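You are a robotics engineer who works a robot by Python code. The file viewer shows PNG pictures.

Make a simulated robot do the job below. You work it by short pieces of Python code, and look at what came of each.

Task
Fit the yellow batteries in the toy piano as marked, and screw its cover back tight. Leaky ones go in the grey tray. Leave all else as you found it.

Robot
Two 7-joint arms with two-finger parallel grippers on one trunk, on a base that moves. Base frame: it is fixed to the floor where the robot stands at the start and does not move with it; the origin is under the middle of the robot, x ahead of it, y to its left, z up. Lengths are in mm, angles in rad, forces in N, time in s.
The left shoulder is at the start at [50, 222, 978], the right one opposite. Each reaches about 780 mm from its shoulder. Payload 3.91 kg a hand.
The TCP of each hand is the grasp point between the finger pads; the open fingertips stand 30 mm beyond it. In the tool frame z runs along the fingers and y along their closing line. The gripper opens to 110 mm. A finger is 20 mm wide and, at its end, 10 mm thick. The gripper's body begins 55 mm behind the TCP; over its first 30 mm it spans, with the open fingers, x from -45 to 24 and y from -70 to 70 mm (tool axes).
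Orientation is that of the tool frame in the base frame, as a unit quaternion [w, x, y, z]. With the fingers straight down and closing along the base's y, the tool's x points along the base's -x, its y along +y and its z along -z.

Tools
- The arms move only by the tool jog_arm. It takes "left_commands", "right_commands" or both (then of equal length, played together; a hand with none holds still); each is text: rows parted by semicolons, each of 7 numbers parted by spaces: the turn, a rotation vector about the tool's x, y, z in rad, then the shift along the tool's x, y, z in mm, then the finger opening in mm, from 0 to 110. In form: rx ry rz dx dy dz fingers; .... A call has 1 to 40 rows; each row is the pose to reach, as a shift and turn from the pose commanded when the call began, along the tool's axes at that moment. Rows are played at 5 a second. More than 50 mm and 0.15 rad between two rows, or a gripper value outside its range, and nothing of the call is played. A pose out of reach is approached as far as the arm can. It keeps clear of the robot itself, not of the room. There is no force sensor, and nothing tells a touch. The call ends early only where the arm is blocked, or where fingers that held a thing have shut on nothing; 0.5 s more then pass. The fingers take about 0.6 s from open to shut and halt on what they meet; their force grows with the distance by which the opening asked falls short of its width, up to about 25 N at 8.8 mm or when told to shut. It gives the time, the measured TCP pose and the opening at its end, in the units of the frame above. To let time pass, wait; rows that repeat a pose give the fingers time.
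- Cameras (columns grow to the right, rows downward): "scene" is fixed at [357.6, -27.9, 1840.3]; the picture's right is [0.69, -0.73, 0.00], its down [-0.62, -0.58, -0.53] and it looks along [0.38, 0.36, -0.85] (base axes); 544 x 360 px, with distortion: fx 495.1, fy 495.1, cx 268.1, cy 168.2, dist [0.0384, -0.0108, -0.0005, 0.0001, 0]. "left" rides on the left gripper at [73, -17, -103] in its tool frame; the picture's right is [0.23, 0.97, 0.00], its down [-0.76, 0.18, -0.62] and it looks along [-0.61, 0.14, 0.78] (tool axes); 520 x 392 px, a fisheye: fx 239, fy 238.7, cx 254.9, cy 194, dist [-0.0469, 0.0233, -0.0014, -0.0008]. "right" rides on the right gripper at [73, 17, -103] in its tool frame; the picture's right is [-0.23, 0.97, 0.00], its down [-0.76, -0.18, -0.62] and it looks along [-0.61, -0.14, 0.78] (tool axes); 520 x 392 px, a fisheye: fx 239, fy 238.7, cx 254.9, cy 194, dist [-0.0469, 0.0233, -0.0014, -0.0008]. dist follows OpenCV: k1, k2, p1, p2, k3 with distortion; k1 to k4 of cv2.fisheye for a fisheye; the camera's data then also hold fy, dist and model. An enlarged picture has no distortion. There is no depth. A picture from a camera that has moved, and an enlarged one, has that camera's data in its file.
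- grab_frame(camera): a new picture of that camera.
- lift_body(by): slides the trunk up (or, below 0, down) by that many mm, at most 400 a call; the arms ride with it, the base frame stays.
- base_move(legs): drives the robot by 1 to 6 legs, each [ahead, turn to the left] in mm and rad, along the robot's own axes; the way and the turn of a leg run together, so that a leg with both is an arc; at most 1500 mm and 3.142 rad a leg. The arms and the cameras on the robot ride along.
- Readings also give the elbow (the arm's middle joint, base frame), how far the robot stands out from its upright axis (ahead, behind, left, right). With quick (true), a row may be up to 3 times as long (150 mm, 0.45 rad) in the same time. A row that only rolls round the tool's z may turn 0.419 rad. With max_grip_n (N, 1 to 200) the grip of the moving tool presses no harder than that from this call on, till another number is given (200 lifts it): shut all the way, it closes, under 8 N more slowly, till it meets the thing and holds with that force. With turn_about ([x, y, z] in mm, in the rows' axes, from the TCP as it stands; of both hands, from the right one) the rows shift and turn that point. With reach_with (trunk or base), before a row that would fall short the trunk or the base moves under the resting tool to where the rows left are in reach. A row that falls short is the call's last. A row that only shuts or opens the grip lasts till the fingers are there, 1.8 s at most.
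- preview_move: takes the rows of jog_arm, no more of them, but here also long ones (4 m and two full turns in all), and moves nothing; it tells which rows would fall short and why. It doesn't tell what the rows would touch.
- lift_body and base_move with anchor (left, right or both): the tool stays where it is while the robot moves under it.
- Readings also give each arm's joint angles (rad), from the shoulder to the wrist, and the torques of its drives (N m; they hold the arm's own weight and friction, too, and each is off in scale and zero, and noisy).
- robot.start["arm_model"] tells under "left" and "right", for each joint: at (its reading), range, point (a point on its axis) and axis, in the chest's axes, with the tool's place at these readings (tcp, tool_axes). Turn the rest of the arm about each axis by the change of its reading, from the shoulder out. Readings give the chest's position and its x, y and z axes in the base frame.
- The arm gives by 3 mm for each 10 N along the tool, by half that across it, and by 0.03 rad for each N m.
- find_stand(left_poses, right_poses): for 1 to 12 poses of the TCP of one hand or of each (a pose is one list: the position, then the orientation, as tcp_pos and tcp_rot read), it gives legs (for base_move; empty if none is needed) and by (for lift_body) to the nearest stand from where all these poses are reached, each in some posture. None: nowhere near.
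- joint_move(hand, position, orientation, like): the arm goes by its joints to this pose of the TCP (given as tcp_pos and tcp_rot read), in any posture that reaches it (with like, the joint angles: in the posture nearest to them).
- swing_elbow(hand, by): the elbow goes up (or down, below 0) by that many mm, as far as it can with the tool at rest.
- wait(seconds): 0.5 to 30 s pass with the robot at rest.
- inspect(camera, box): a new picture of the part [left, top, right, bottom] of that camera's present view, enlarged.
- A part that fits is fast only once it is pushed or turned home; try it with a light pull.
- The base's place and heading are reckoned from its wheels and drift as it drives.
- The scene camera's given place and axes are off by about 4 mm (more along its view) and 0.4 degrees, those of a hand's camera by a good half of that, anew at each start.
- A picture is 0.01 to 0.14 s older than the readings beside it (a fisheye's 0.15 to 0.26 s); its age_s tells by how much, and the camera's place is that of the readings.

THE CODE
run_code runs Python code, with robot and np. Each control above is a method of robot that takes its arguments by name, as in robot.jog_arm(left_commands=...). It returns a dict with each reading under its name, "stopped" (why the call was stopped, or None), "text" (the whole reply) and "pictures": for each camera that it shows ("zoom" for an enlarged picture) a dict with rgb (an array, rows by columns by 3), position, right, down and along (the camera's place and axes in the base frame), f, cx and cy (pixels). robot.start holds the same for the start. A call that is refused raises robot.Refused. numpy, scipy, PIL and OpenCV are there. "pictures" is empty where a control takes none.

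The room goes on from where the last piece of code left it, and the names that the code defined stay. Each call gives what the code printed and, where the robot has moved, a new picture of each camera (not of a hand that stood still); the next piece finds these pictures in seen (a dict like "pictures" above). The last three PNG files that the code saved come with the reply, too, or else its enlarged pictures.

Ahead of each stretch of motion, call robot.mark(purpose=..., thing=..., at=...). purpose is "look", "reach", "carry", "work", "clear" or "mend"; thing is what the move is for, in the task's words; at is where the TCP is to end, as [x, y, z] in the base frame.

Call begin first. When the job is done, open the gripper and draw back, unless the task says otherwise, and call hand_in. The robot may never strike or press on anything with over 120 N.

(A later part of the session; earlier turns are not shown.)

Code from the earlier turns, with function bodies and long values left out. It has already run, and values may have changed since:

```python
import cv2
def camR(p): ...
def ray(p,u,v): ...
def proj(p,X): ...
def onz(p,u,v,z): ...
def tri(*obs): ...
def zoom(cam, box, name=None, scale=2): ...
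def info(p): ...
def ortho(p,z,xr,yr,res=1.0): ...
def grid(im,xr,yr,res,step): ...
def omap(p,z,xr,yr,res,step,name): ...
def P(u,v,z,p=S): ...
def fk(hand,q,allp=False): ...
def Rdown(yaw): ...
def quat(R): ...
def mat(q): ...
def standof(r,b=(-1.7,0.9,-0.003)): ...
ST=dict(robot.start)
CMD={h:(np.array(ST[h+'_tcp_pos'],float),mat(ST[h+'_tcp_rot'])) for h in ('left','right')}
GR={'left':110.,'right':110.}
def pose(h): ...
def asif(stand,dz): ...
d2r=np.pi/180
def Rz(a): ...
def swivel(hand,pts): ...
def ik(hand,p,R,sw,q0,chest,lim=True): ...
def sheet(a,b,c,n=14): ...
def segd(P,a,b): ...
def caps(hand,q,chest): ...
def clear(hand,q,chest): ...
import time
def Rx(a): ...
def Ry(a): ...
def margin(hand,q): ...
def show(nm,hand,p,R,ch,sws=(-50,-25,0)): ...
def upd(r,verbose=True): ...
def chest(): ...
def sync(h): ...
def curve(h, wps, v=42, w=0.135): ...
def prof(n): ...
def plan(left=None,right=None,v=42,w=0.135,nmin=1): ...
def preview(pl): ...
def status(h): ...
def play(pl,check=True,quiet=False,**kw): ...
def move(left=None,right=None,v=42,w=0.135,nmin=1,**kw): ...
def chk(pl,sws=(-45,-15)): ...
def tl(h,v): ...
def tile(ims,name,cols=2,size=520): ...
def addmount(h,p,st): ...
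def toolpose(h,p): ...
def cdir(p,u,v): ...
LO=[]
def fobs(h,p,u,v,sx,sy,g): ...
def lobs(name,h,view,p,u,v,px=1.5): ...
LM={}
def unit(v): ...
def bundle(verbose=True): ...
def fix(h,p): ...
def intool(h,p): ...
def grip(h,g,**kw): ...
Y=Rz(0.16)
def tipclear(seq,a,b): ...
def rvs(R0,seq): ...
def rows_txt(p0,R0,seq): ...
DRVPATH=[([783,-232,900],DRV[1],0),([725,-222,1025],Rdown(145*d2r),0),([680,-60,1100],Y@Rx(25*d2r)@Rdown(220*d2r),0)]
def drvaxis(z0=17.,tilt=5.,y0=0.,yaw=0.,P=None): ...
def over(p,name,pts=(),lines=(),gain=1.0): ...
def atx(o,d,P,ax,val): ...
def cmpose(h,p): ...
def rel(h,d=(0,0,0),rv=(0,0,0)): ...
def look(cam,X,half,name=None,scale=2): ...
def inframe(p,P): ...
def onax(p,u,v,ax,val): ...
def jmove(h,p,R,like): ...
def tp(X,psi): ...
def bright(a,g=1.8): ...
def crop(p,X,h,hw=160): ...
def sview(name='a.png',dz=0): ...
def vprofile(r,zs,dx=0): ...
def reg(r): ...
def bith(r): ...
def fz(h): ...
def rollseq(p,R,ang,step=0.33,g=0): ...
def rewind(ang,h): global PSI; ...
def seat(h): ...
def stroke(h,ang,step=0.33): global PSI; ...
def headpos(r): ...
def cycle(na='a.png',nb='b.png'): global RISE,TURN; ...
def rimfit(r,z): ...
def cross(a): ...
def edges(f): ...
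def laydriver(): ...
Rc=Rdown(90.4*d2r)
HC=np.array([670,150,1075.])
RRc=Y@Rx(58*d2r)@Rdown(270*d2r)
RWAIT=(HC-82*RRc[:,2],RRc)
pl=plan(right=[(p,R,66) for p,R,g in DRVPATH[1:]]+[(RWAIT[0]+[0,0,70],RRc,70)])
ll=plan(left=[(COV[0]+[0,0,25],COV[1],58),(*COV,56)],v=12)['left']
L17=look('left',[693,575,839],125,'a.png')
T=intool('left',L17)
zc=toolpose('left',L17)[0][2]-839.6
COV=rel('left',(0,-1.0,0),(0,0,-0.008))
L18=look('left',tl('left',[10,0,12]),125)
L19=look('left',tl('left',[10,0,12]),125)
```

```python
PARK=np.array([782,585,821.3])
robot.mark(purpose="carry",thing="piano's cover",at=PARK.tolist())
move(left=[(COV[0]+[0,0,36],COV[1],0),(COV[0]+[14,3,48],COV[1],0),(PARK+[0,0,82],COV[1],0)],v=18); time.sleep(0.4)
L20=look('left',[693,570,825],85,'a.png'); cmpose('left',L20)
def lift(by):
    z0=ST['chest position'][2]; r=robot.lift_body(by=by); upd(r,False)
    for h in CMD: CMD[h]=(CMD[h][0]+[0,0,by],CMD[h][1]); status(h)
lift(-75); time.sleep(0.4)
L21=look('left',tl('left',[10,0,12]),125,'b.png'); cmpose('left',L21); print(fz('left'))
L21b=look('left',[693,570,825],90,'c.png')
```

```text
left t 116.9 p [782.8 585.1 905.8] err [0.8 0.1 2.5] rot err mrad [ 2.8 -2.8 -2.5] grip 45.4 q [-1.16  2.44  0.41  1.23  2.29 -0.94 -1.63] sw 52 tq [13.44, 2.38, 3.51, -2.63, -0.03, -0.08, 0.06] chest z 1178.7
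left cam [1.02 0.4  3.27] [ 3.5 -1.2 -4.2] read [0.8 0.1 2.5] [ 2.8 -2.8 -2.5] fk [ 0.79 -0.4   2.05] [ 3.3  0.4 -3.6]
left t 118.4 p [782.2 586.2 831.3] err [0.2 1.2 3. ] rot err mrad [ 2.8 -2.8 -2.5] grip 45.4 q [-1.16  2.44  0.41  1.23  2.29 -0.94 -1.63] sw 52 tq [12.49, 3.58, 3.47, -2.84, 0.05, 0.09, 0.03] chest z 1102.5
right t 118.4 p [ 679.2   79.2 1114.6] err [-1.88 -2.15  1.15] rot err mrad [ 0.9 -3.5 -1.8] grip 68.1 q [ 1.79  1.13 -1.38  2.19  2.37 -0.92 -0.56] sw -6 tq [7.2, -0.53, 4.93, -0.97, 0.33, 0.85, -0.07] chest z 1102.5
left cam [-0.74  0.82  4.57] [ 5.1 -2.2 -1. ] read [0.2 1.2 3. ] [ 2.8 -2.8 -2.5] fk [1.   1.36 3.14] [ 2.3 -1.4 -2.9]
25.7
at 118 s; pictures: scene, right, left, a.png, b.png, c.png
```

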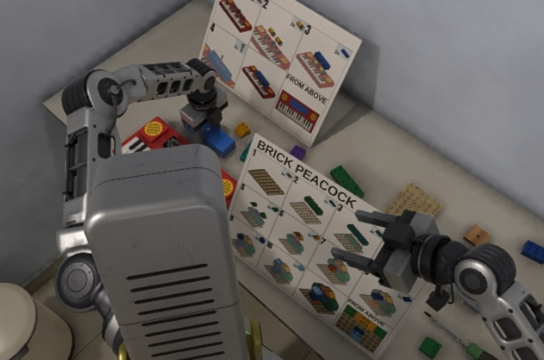

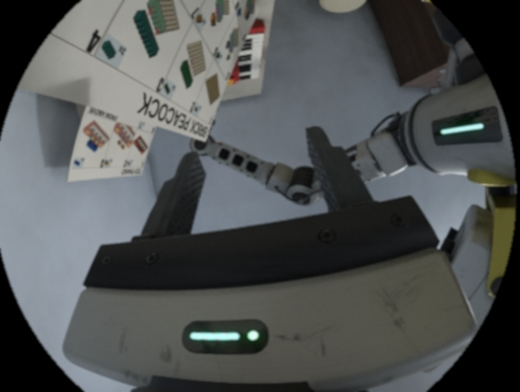

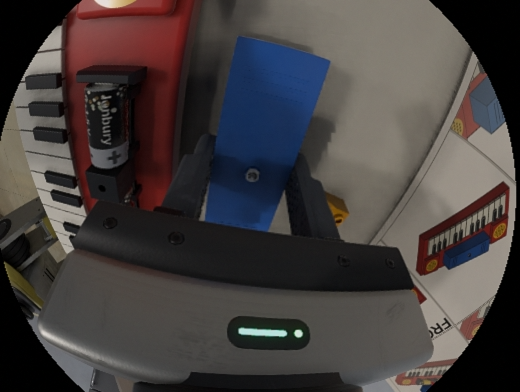

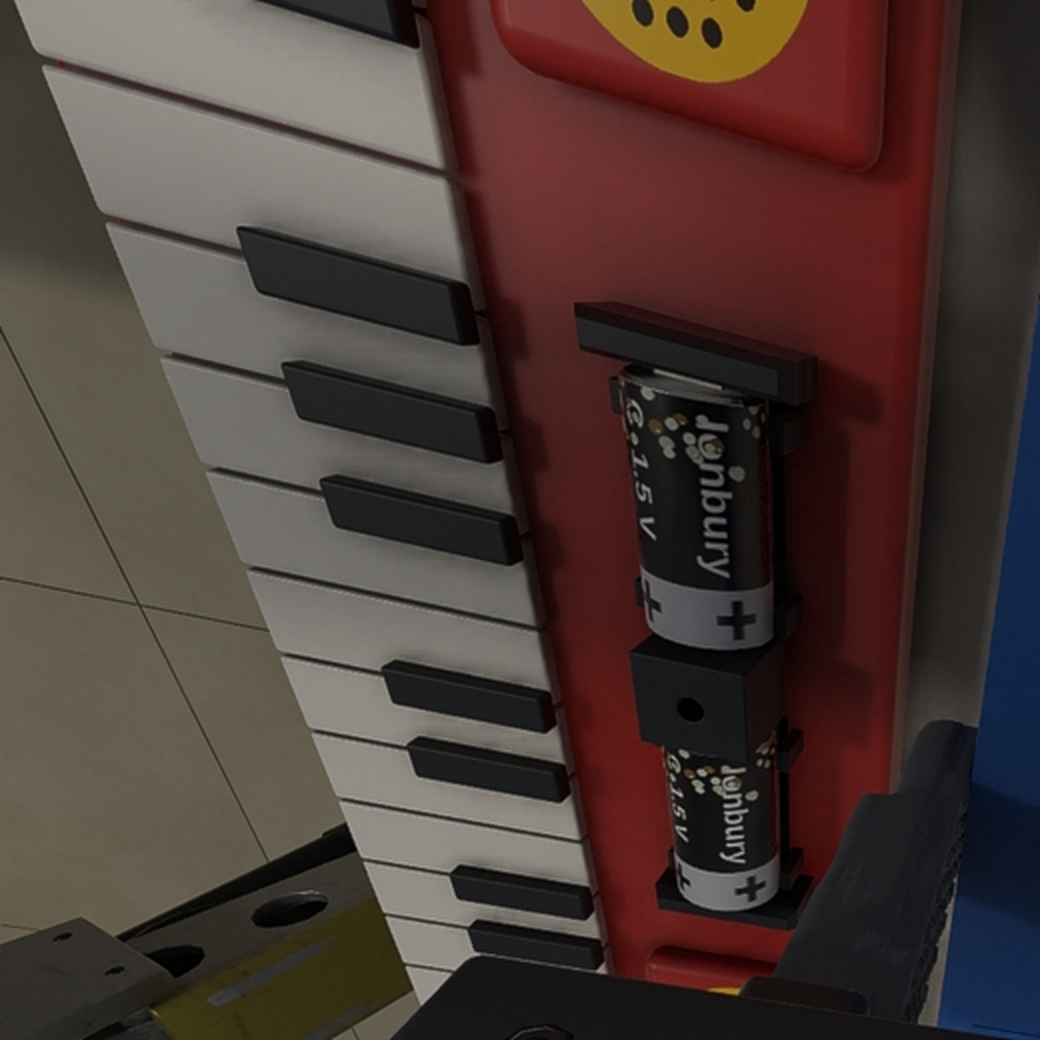

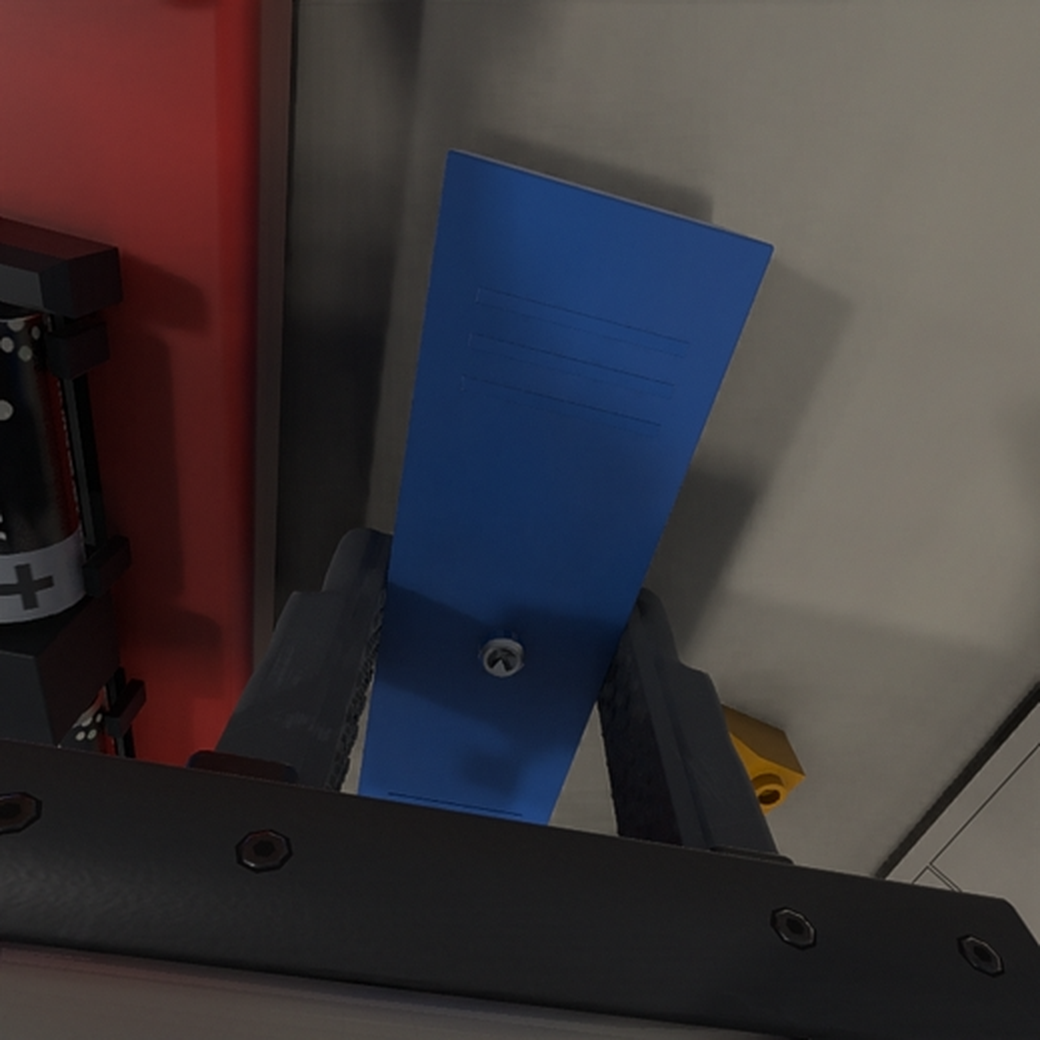

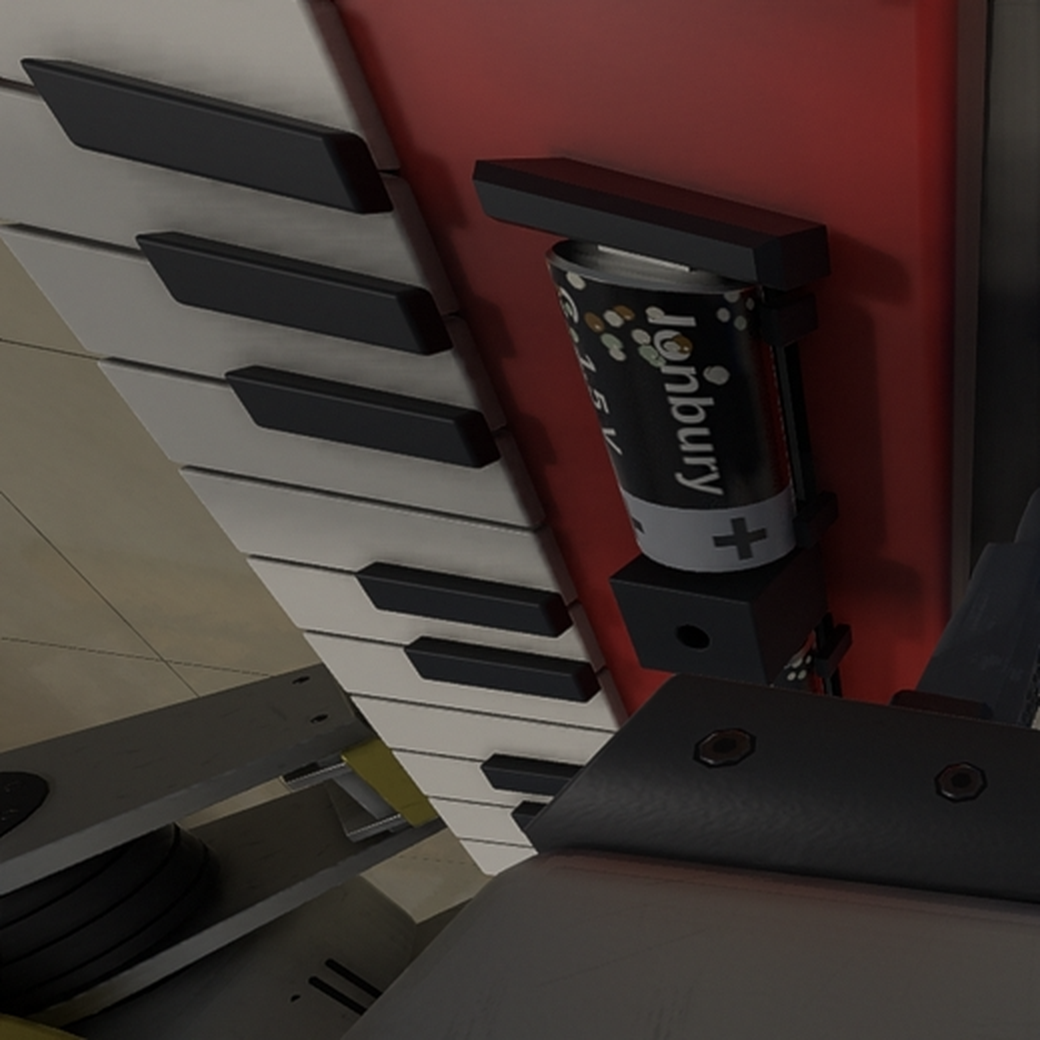

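```python
robot.mark(purpose="carry",thing="piano's cover",at=PARK.tolist())
play({'left':[(PARK+[0,0,h],COV[1],0) for h in (4,1,-1,-2)]}); time.sleep(0.4)
L22=look('left',tl('left',[10,0,12]),125,'a.png'); cmpose('left',L22); print(fz('left'))
S22=look('scene',[782,530,790],18,'b.png')
f20=fix('left',L20); f21=fix('left',L21b)
for nm,a,b in (('hole',(690,709),(693,636)),('post',(631,651),(609,579)),('post2',(751,660),(761,594)),('wall',(575,317),(472,176)),('wall2',(779,365),(753,250)),('plate',(722,386),(691,267)),('plus',(737,620),(740,538))):
    print(nm,tri((f20,*a),(f21,*b)))
```

```text
left t 119.4 p [784.4 586.9 823.1] err [2.4 1.9 3.8] rot err mrad [ 1.4 -4.2 -1. ] grip 45.4 q [-1.16  2.5   0.32  1.21  2.42 -0.89 -1.69] sw 58 tq [12.34, 2.95, 2.06, -2.49, 0.02, -0.1, 0.0] chest z 1103.6
left cam [1.09 0.1  3.73] [ 0.  -1.5 -0.9] read [2.4 1.9 3.8] [ 1.4 -4.2 -1. ] fk [1.87 0.34 3.47] [ 1.  -0.9 -2.8]
24.5
hole (array([694.17, 567.82, 841.06]), [0.38, 0.38])
post (array([683.97, 578.95, 842.57]), [0.29, 0.29])
post2 (array([708.93, 583.08, 843.77]), [0.17, 0.17])
wall (array([677.93, 634.18, 834.88]), [0.16, 0.16])
wall2 (array([714.18, 635.85, 840.73]), [0.25, 0.25])
plate (array([701.26, 629.33, 832.48]), [0.09, 0.09])
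plus (array([703.36, 588.3 , 836.58]), [0.42, 0.42])
at 119 s; pictures: scene, left, a.png, b.png
```

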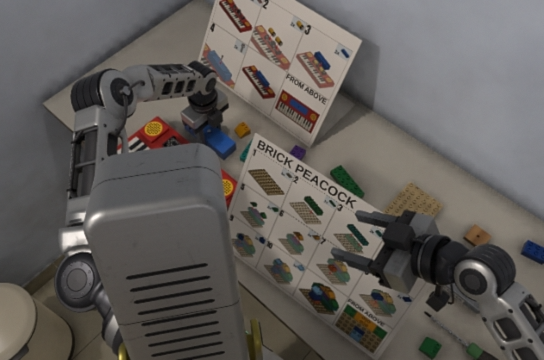

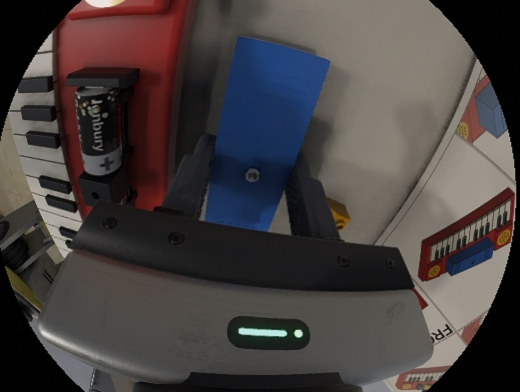

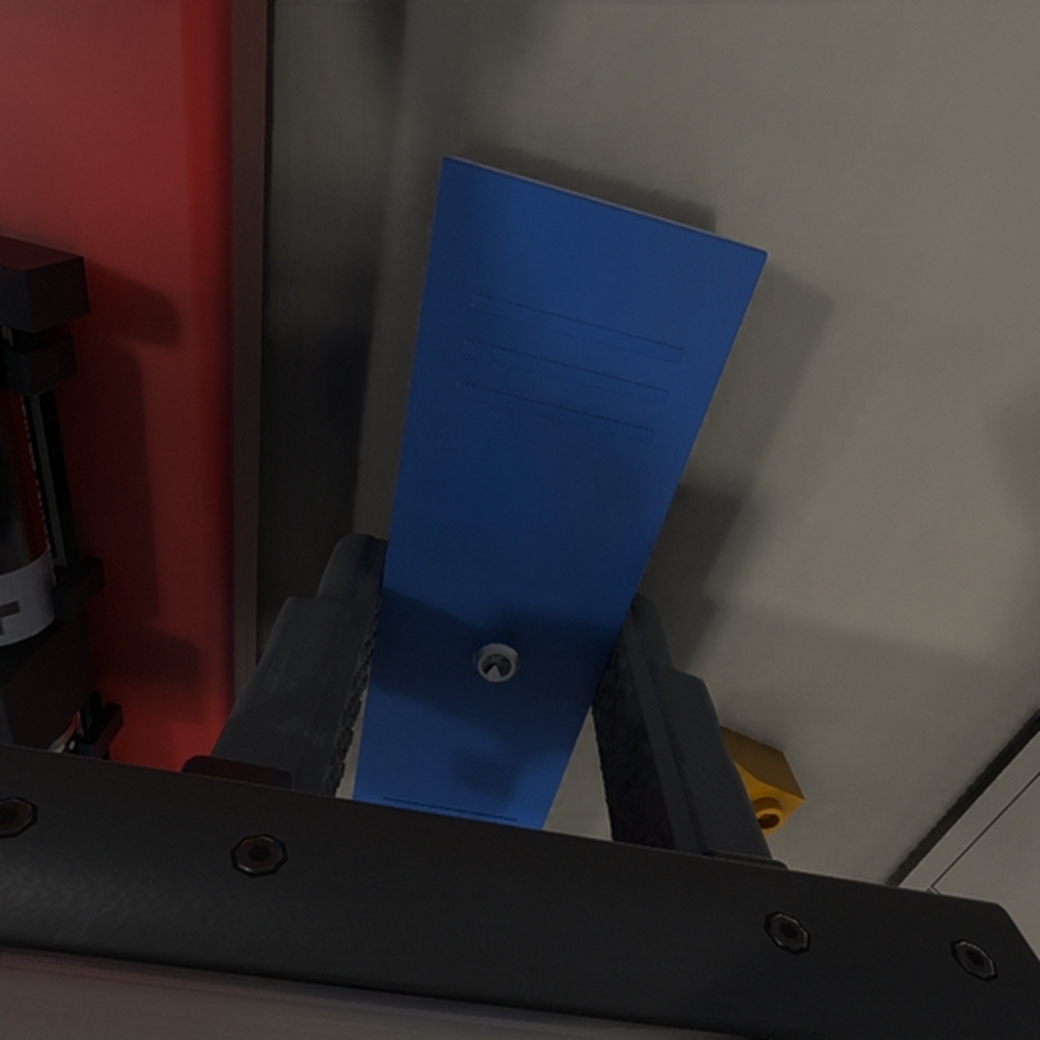

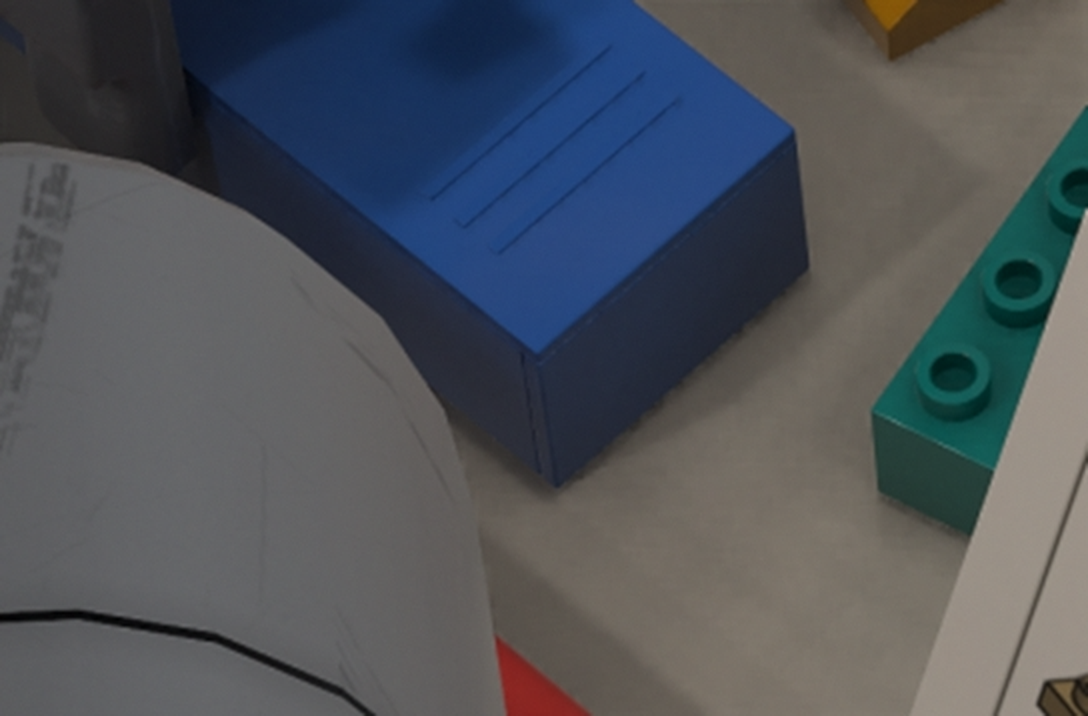

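```python
robot.mark(purpose="clear",thing="piano's cover",at=(PARK+[0,0,50]).tolist())
play({'left':[(PARK+[0,0,-4],COV[1],0)]}); PARKC=CMD['left']; PARKM=pose('left')
grip('left',58,quiet=True)
robot.mark(purpose="reach",thing="leaky battery",at=[692.6,603.5,846.5])
Rb=Rdown(90.5*d2r)
move(left=[(PARK+[0,0,34],Rb,58),([760,590,878],Rb,50),([692.6,603.5,882],Rb,42)],v=25); time.sleep(0.4)
L23=look('left',[693,585,825],85,'a.png'); cmpose('left',L23)
def omapb(p,z,xr,yr,res,step,name,g=1.8):
    q=dict(p); q['rgb']=bright(p['rgb'],g); omap(q,z,xr,yr,res,step,name)
omapb(fix('left',L23),823.5,(660,726),(490,645),0.14,10,'b.png')
L23c=look('left',[783,585,810],85,'c.png')
```

```text
left t 120.0 p [784.5 586.9 823. ] err [2.5 1.9 5.7] rot err mrad [ 1.4 -1.4 -2.5] grip 45.4 q [-1.16  2.52  0.29  1.2   2.45 -0.88 -1.71] sw 60 tq [10.27, 2.53, 1.01, -1.9, -0.18, 0.17, 0.04] chest z 1103.9
left t 122.6 p [691.6 604.  884.8] err [-1.   0.5  2.8] rot err mrad [-2.8 -0.  -0.2] grip 43.0 q [-0.7   2.21  0.17  1.62  2.11 -0.98 -1.55] sw 44 tq [8.9, 7.51, 4.57, -2.23, 0.09, -0.06, 0.06] chest z 1103.4
left cam [-1.34  0.6   3.75] [-1.4 -2.4 -0.3] read [-1.   0.5  2.8] [-2.8 -0.  -0.2] fk [-0.62  2.16  2.86] [-1.8 -1.2  1. ]
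at 123 s; pictures: scene, left, a.png, b.png, c.png
```

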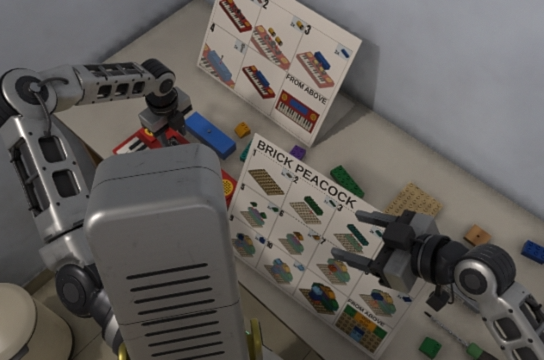

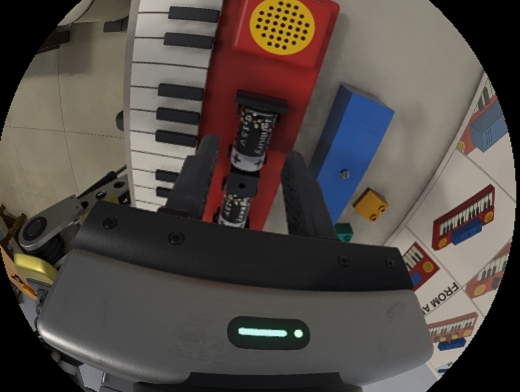

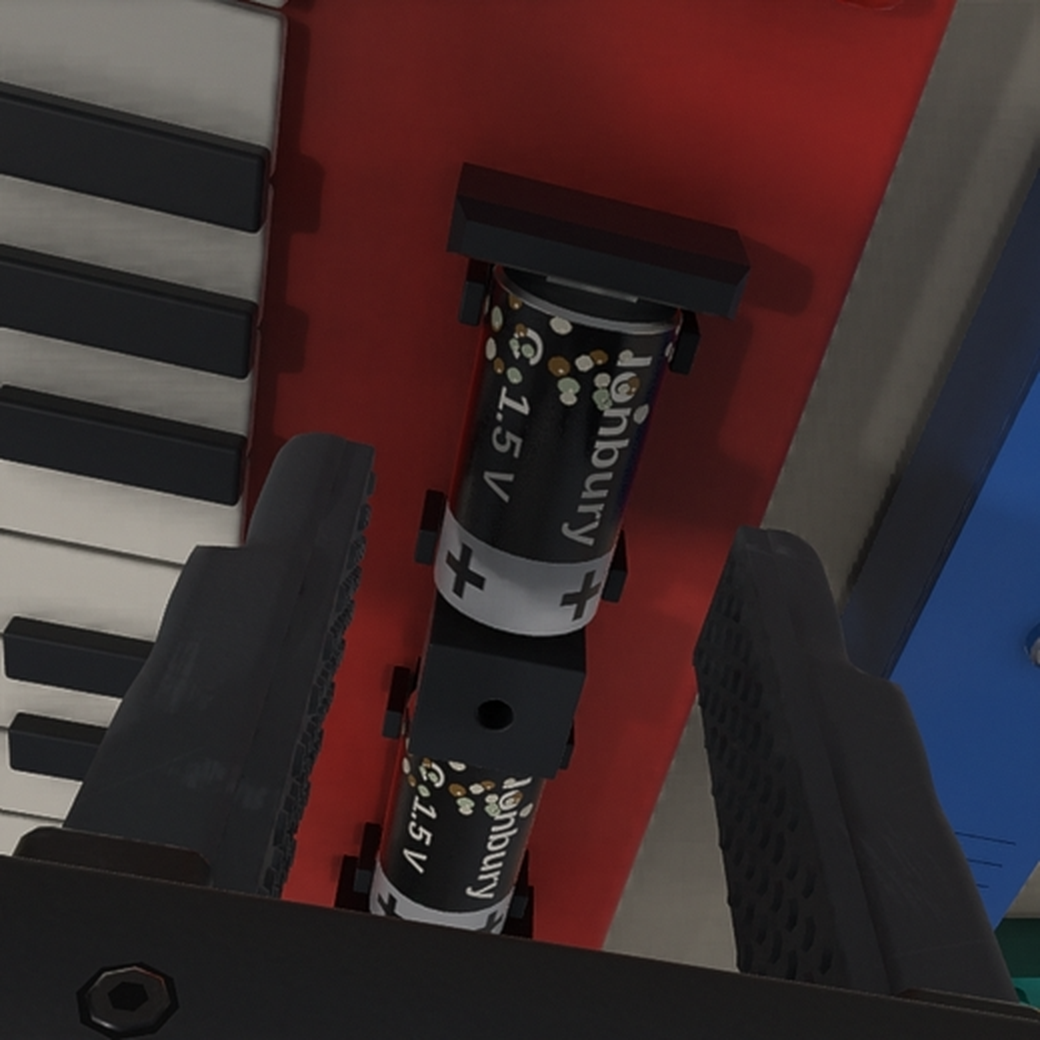

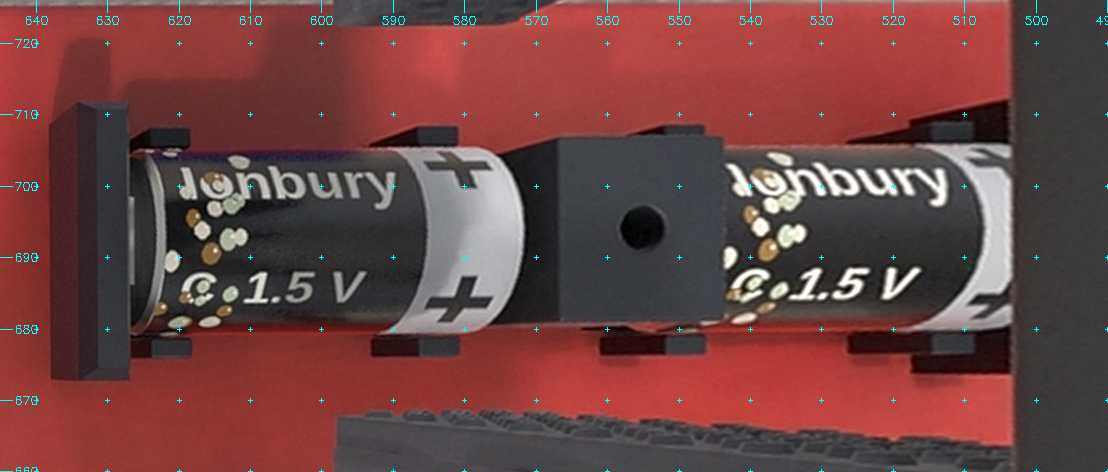

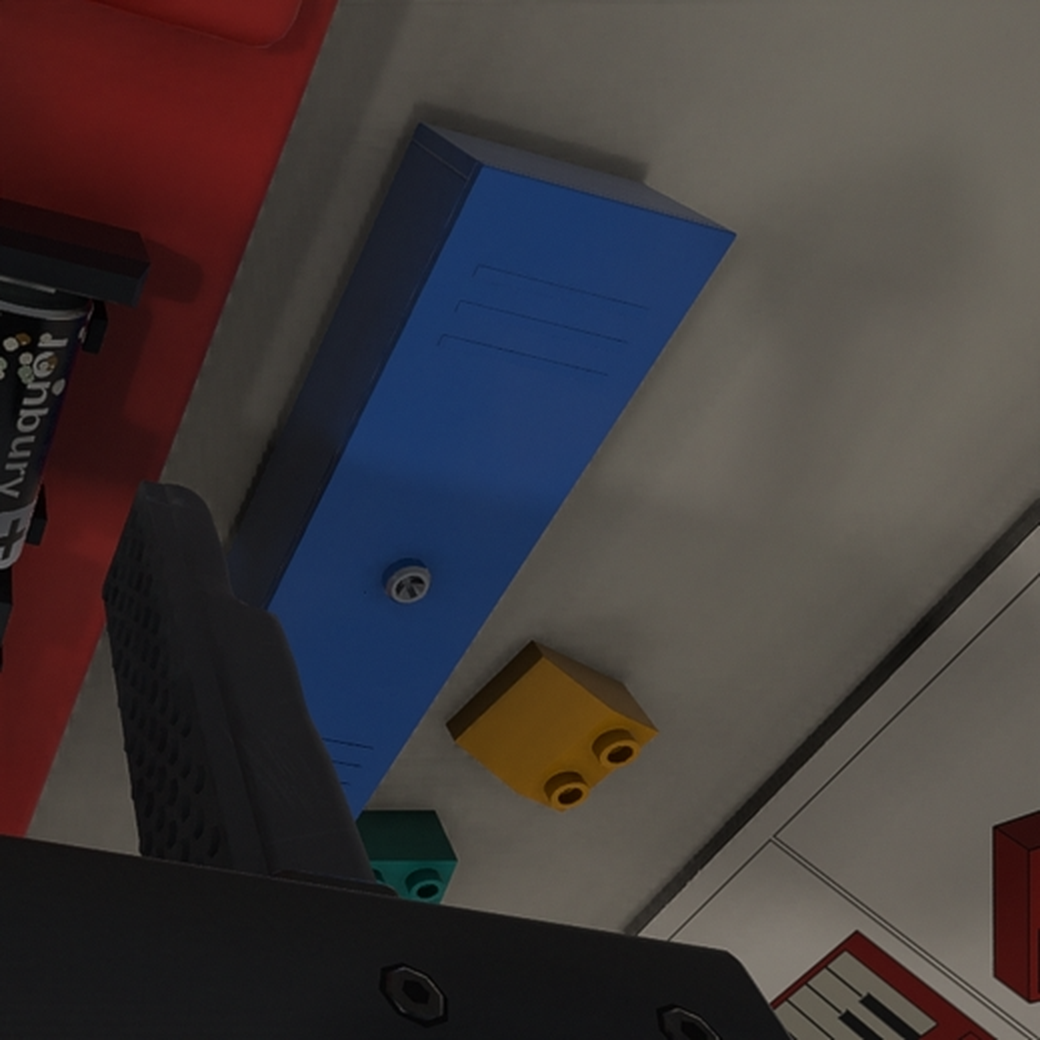

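```python
for nm,a,b,c in (('hole2',(690,709),(693,636),(495,714)),('post',(631,651),(609,579),(426,643)),('post2',(751,660),(761,594),(586,672)),('wall',(575,317),(472,176),(454,196)),('wall2',(779,365),(753,250),(750,268)),('plate',(722,386),(691,267),(637,301)),('plus',(737,620),(740,538),(584,597))):
    lobs(nm,'left','L20',L20,*a); lobs(nm,'left','L21',L21b,*b); lobs(nm,'left','L23',L23,*c)
bundle(False); print({k:v for k,v in LM.items() if k[:3] in('hol','pos','wal','pla','plu','scr')})
CMD['left']=(CMD['left'][0]+[-0.6,0.8,3.0],CMD['left'][1])
BAY1=np.array([692.7,603.5,847.5])
robot.mark(purpose="reach",thing="leaky battery",at=BAY1.tolist())
move(left=[(BAY1,Rb,40)],v=16); time.sleep(0.4)
L24=look('left',tl('left',[0,0,23]),75,'a.png'); cmpose('left',L24)
omapb(intool('left',L24),23,(-45,45),(-35,35),0.12,5,'b.png')
```

```text
left [ 0.92  2.03 -1.59  0.54  2.19 -0.38] sd [0.44 0.19 0.6  0.98 1.39 1.16]
right [-3.    0.32  0.71  0.89 -3.94  2.32] sd [0.45 0.21 0.59 1.04 1.53 1.21]
grip [  9.57   0.72  29.89  23.42 -64.45  24.92  45.41]
rms [0.66, 0.92, 0.46, 0.78]
outlier ('post2', 'left', 'L20') 6.9
outlier ('post2', 'left', 'L23') 4.4
outlier ('wall2', 'left', 'L21') 4.0
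outlier ('wall2', 'left', 'L23') 3.6
{'hole': array([ 782.52, -259.38,  809.94]), 'screw': array([693.08, 566.04, 843.2 ]), 'hole2': array([692.45, 566.15, 838.47]), 'plate': array([698.13, 627.73, 826.7 ]), 'plus': array([701.36, 586.32, 833.06]), 'post': array([680.22, 575.83, 837.57]), 'post2': array([704.47, 576.27, 835.62]), 'wall': array([672.69, 633.9 , 827.4 ]), 'wall2': array([710.04, 635.06, 831.07])}
left t 123.6 p [692.7 603.9 846.8] err [ 0.   0.4 -0.7] rot err mrad [-2.8 -0.  -0.2] grip 39.4 q [-0.83  2.21  0.2   1.6   2.09 -0.89 -1.54] sw 47 tq [9.14, 6.28, 4.3, -1.87, 0.03, 0.05, 0.08] chest z 1103.3
left cam [-1.38  0.02  0.9 ] [-1.5  0.1  1.3] read [ 0.   0.4 -0.7] [-2.8 -0.  -0.2] fk [-0.43  1.43 -0.03] [-2.2  0.7  1.9]
at 124 s; pictures: scene, left, a.png, b.png
```

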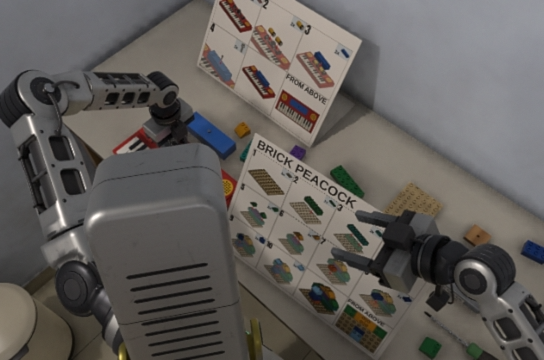

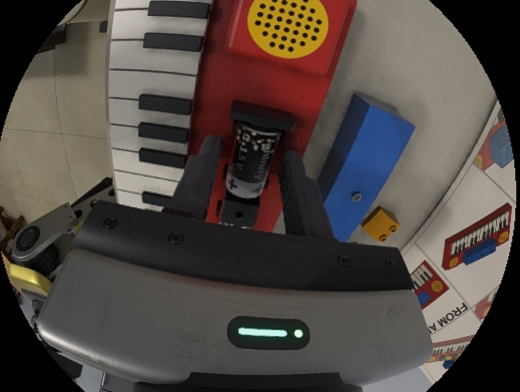

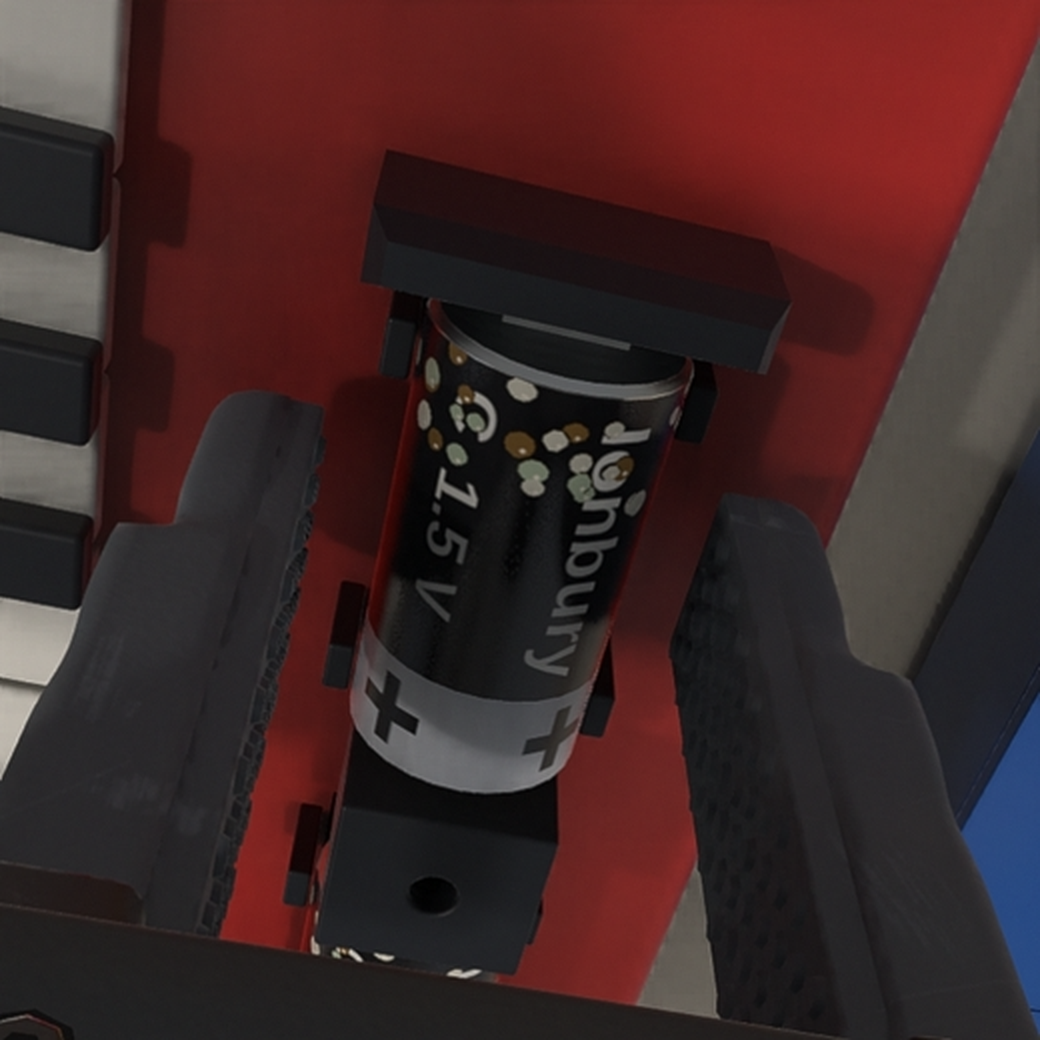

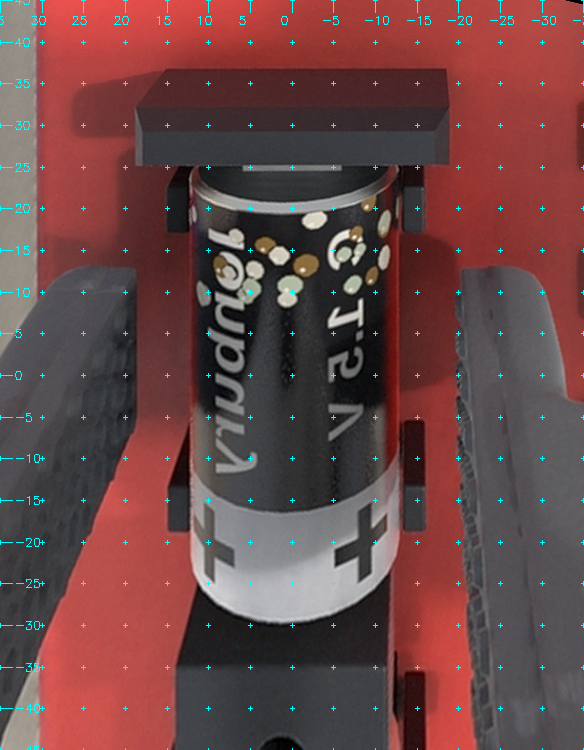

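```python
LO[:]=[o for o in LO if o[0] not in('post2','wall2')]
for nm,uv in (('hole2',(435,895)),('post',(340,810)),('wall',(372,202)),('plate',(629,348)),('plus',(553,742))): lobs(nm,'left','L24',L24,*uv)
for nm,a,b,c,d in (('sp1',(655,427),(594,322),(559,366),(519,444)),('sp2',(737,473),(716,374),(641,415),(634,506)),('sp3',(641,393),(574,280),(561,325),(521,389)),('sp4',(669,453),(616,352),(569,398),(532,488))):
    for v,p,uv in (('L20',L20,a),('L21',L21b,b),('L23',L23,c),('L24',L24,d)): lobs(nm,'left',v,p,*uv)
bundle(False); print({k:v for k,v in LM.items() if k[:2] in('ho','po','wa','pl','sc','sp','co')})
P24=toolpose('left',L24); print(P24[0])
```

```text
left [ 0.9   1.97 -1.56  0.12  2.29 -0.49] sd [0.43 0.19 0.59 0.98 1.38 1.14]
right [-3.02  0.35  0.74  1.03 -3.89  2.41] sd [0.45 0.21 0.59 1.04 1.53 1.21]
grip [  9.57   0.71  29.91  23.33 -64.36  24.96  45.49]
rms [0.75, 0.92, 0.45, 0.58]
outlier ('wall', 'left', 'L20') 4.3
outlier ('wall', 'left', 'L21') 5.2
{'cov0': array([670.52, 492.81, 839.77]), 'cov1': array([669.46, 638.4 , 839.74]), 'cov2': array([715.34, 638.96, 839.61]), 'cov3': array([716.37, 493.04, 839.3 ]), 'hole': array([ 782.52, -259.41,  809.86]), 'covfoot': array([670.41, 492.73, 808.83]), 'screw': array([693.11, 566.06, 843.17]), 'hole2': array([692.31, 565.86, 836.97]), 'plate': array([697.75, 627.39, 825.25]), 'plus': array([701.01, 585.86, 831.47]), 'post': array([680.14, 575.63, 836.62]), 'post2': array([704.47, 576.27, 835.62]), 'wall': array([672.35, 634.47, 825.74]), 'wall2': array([710.04, 635.06, 831.07]), 'sp1': array([689.04, 620.13, 835.  ]), 'sp2': array([701.68, 614.48, 830.49]), 'sp3': array([687.96, 625.36, 835.36]), 'sp4': array([691.19, 616.44, 835.37])}
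[691.32 603.52 848.4 ]
at 124 s; pictures: none, as the robot has not moved
```

```python
LO[:]=[o for o in LO if not(o[0]=='wall' and o[2] in('L20','L21'))]
BAY1=BAY1+[-0.3,0,-3]
robot.mark(purpose="reach",thing="leaky battery",at=BAY1.tolist())
play({'left':[(BAY1,Rb,36),(BAY1,Rb,32),(BAY1,Rb,0)]}); time.sleep(0.4)
BOX=[177,81,327,231]
L25=zoom('left',BOX); cmpose('left',L25); print(fz('left')); L25w=zoom('left',[100,10,400,240])
robot.mark(purpose="work",thing="leaky battery",at=(BAY1+[0,0,35]).tolist())
play({'left':[(BAY1+[0,0,h],Rb,0) for h in (1.5,3,5,7)]}); time.sleep(0.4); print(fz('left'))
L26=zoom('left',BOX); L26w=zoom('left',[100,10,400,240]); tile([bright(x['rgb'],1.6) for x in (L25,L26,L25w,L26w)],'a.png')
```

```text
left t 124.6 p [693.7 603.7 844.1] err [ 1.3  0.2 -0.4] rot err mrad [-2.8 -0.  -0.2] grip 24.6 q [-0.84  2.21  0.2   1.6   2.09 -0.89 -1.54] sw 47 tq [10.15, 5.67, 3.86, -1.92, -0.04, 0.0, 0.04] chest z 1103.3
left cam [-0.15  0.33  1.05] [-1.1  1.6 -0.4] read [ 1.3  0.2 -0.4] [-2.8 -0.  -0.2] fk [ 0.25  0.06 -0.8 ] [-3.5  0.8 -0.5]
25.8
left t 125.7 p [693.4 603.  847.1] err [ 1.  -0.5 -4.4] rot err mrad [-4.2  1.4 -0.2] grip 24.6 q [-0.83  2.21  0.2   1.6   2.09 -0.9  -1.54] sw 46 tq [12.06, 6.92, 5.53, -3.12, -0.04, 0.08, 0.02] chest z 1103.3
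32.0
at 126 s; pictures: scene, left, a.png
```

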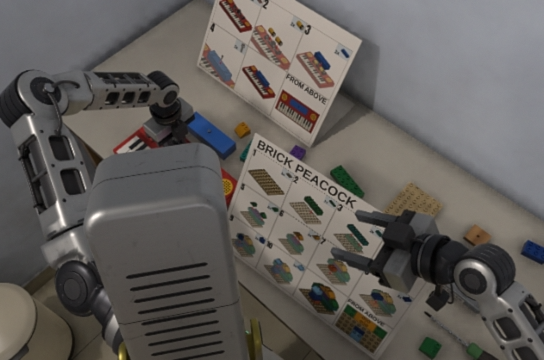

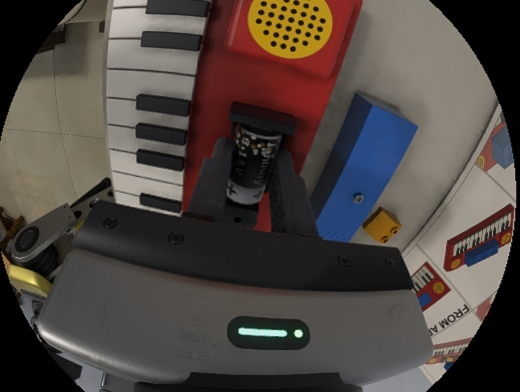

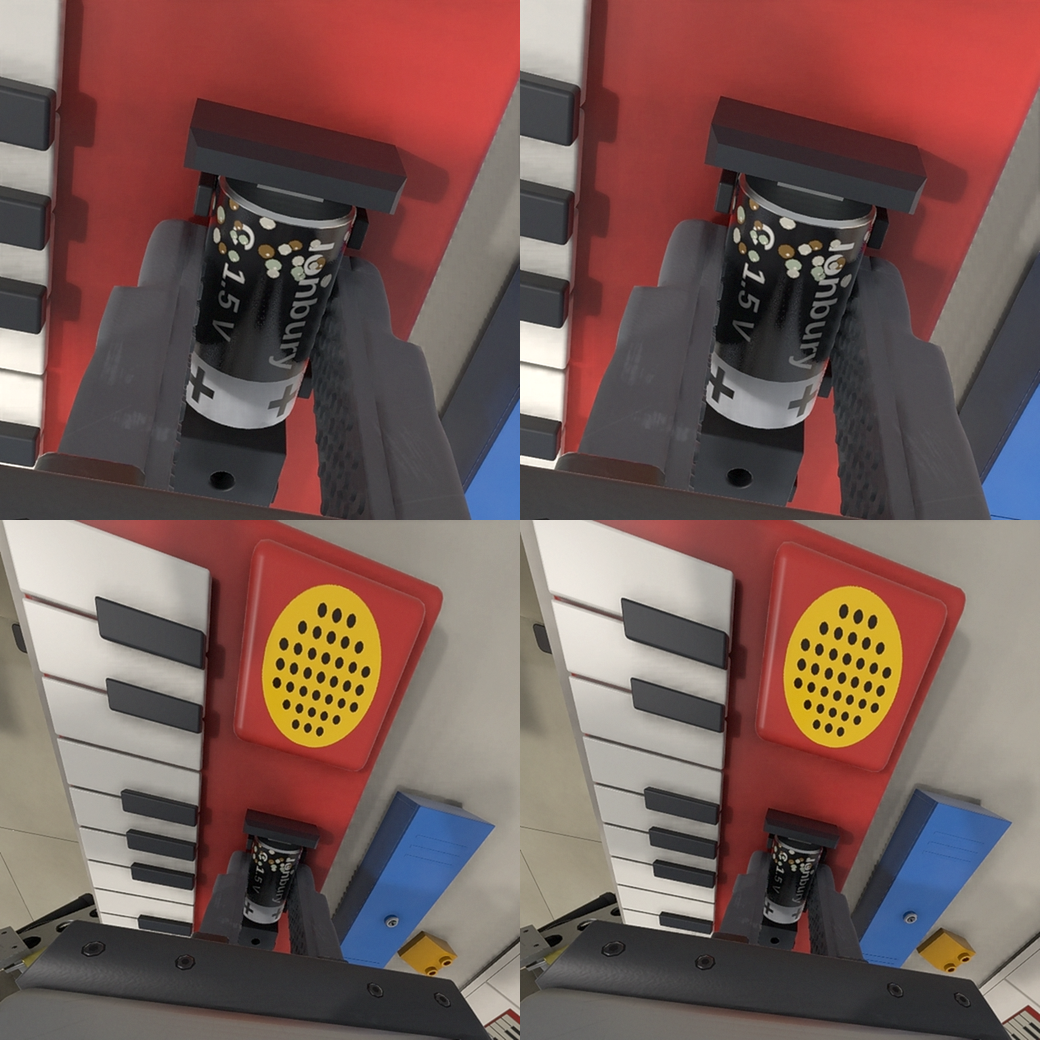

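```python
def flow(a,b,pts,win=31):
    g=lambda p:cv2.GaussianBlur(cv2.cvtColor(bright(p['rgb'],1.6),cv2.COLOR_RGB2GRAY),(0,0),1.2)
    A,B=g(a),g(b); B=np.clip(B*(A.mean()/B.mean()),0,255).astype(np.uint8)
    p=np.array(pts,np.float32).reshape(-1,1,2); q,s,e=cv2.calcOpticalFlowPyrLK(A,B,p,None,winSize=(win,win),maxLevel=2); return q[:,0]
def dzs(a,b,items,ztcp):
    T=intool('left',a); q=flow(a,b,[i[1] for i in items])
    for (nm,uv,z),w in zip(items,q):
        X=onz(T,*uv,ztcp-z); j=proj(T,X+[0,0,1])[0]-proj(T,X)[0]; d=w-np.array(uv); dz=j@d/(j@j)
        print(nm,X.round(0),'shift',d,'dz',round(dz,2),'resid px',(d-dz*j).round(1),'px/mm',j.round(1))
dzs(L25,L26,[('hole',(442,961),837),('wall',(386,255),826),('spot',(536,501),835),('plus',(400,772),831),('bkey',(108,722),819)],844.5)
dzs(L25w,L26w,[('spk',(626,288),820),('pcorner',(884,160),808),('cover',(990,610),810),('cscrew',(786,800),813),('bkey',(192,160),819),('bkey2',(278,792),819),('wkey',(92,312),814)],844.5)
S26=look('scene',[690,690,800],30,'a.png')
```

```text
hole [-37.  -0.   8.] shift [-5.   -6.19] dz 0.89 resid px [-5.4 -0.4] px/mm [ 0.5 -6.5]
wall [ 32. -19.  18.] shift [ 2.56 -4.88] dz 1.33 resid px [1.2 0.3] px/mm [ 1.  -3.9]
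spot [17. -2. 10.] shift [-0.07 -0.01] dz 0.0 resid px [-0.1 -0. ] px/mm [ 0.  -5.3]
plus [-18.  -9.  14.] shift [-0.01  0.02] dz -0.0 resid px [-0. -0.] px/mm [ 0.7 -5.9]
bkey [-27. -40.  26.] shift [  4.68 -10.48] dz 2.02 resid px [0.4 0.2] px/mm [ 2.1 -5.3]
spk [91. -4. 24.] shift [2.36 1.28] dz -0.48 resid px [2.  1.7] px/mm [-0.7  0.8]
pcorner [119.  37.  36.] shift [5.18 2.99] dz -0.76 resid px [3.  4.5] px/mm [-2.9  1.9]
cover [ 54. 115.  34.] shift [-5.99 -6.49] dz 2.97 resid px [ 1.4 -2.8] px/mm [-2.5 -1.3]
cscrew [-18.  93.  32.] shift [-2.82 -7.36] dz 3.7 resid px [ 1.1 -0.6] px/mm [-1.1 -1.8]
bkey [ 89. -79.  26.] shift [11.86  3.04] dz 2.99 resid px [ 2.  -3.2] px/mm [3.3 2.1]
bkey2 [-49. -78.  26.] shift [ 2.78 -6.16] dz 2.95 resid px [-0.9 -0.6] px/mm [ 1.2 -1.9]
wkey [  65. -104.   30.] shift [14.34 -1.03] dz 3.86 resid px [ 0.5 -3.3] px/mm [3.6 0.6]
at 126 s; pictures: a.png
```

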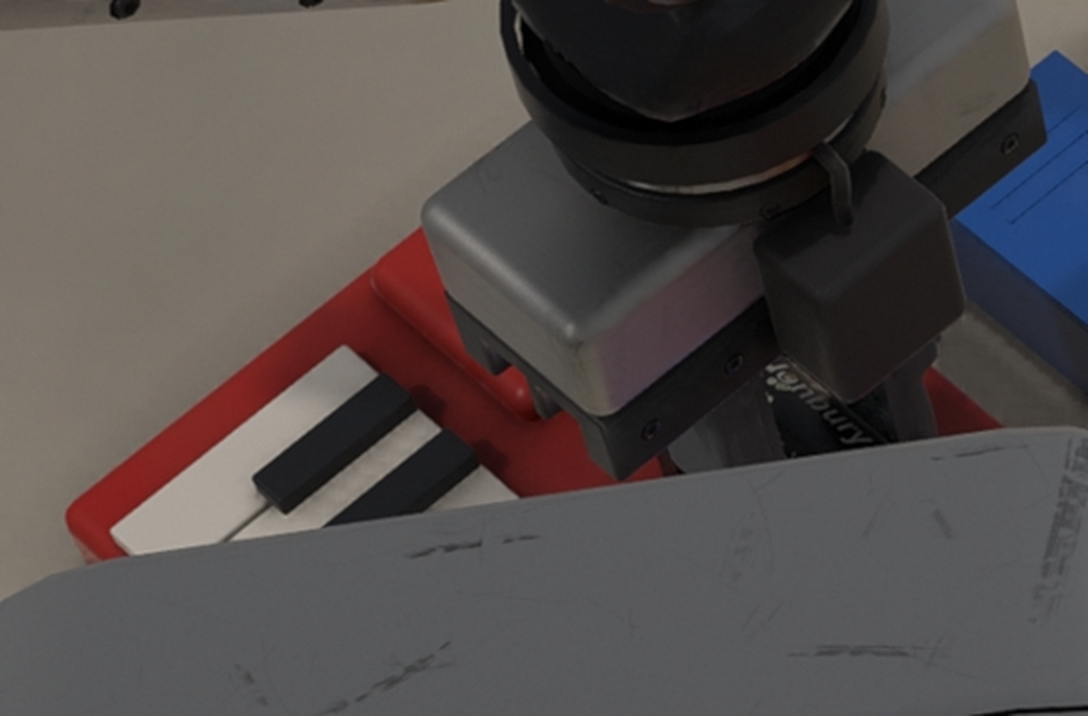

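```python
def lever(B,th,dy=0,dz=0,piv=(0,24.2,-22),g=0):
    c=B+np.array(piv,float); M=Rx(-th*d2r); return (c+M@(B-c)+[0,dy,dz],M@Rb,g)
robot.mark(purpose="work",thing="leaky battery",at=lever(BAY1,8,0,3)[0].tolist())
play({'left':[lever(BAY1,*a) for a in ((1,0,5),(2.5,0,3.5),(4,0,3),(6,0,3),(8,0,3))]}); time.sleep(0.4); print(fz('left'))
L27=zoom('left',BOX); L27w=zoom('left',[100,10,400,240]); tile([bright(x['rgb'],1.6) for x in (L25,L27,L25w,L27w)],'a.png')
def holdcheck(p,name):
    q=fix('left',p); q['rgb']=bright(p['rgb'],1.8); over(q,name,pts=[LM[k] for k in ('hole2','post','wall','plate')])
holdcheck(L27,'b.png')
```

```text
left t 127.0 p [693.5 607.3 848.3] err [ 1.1   0.5  -2.35] rot err mrad [ 5.2 -2.1 -1.5] grip 24.6 q [-0.89  2.13  0.29  1.5   2.2  -0.99 -1.7 ] sw 42 tq [10.65, 6.48, 5.45, -2.6, 0.2, -0.06, 0.01] chest z 1103.3
28.5
at 127 s; pictures: scene, left, a.png, b.png
```

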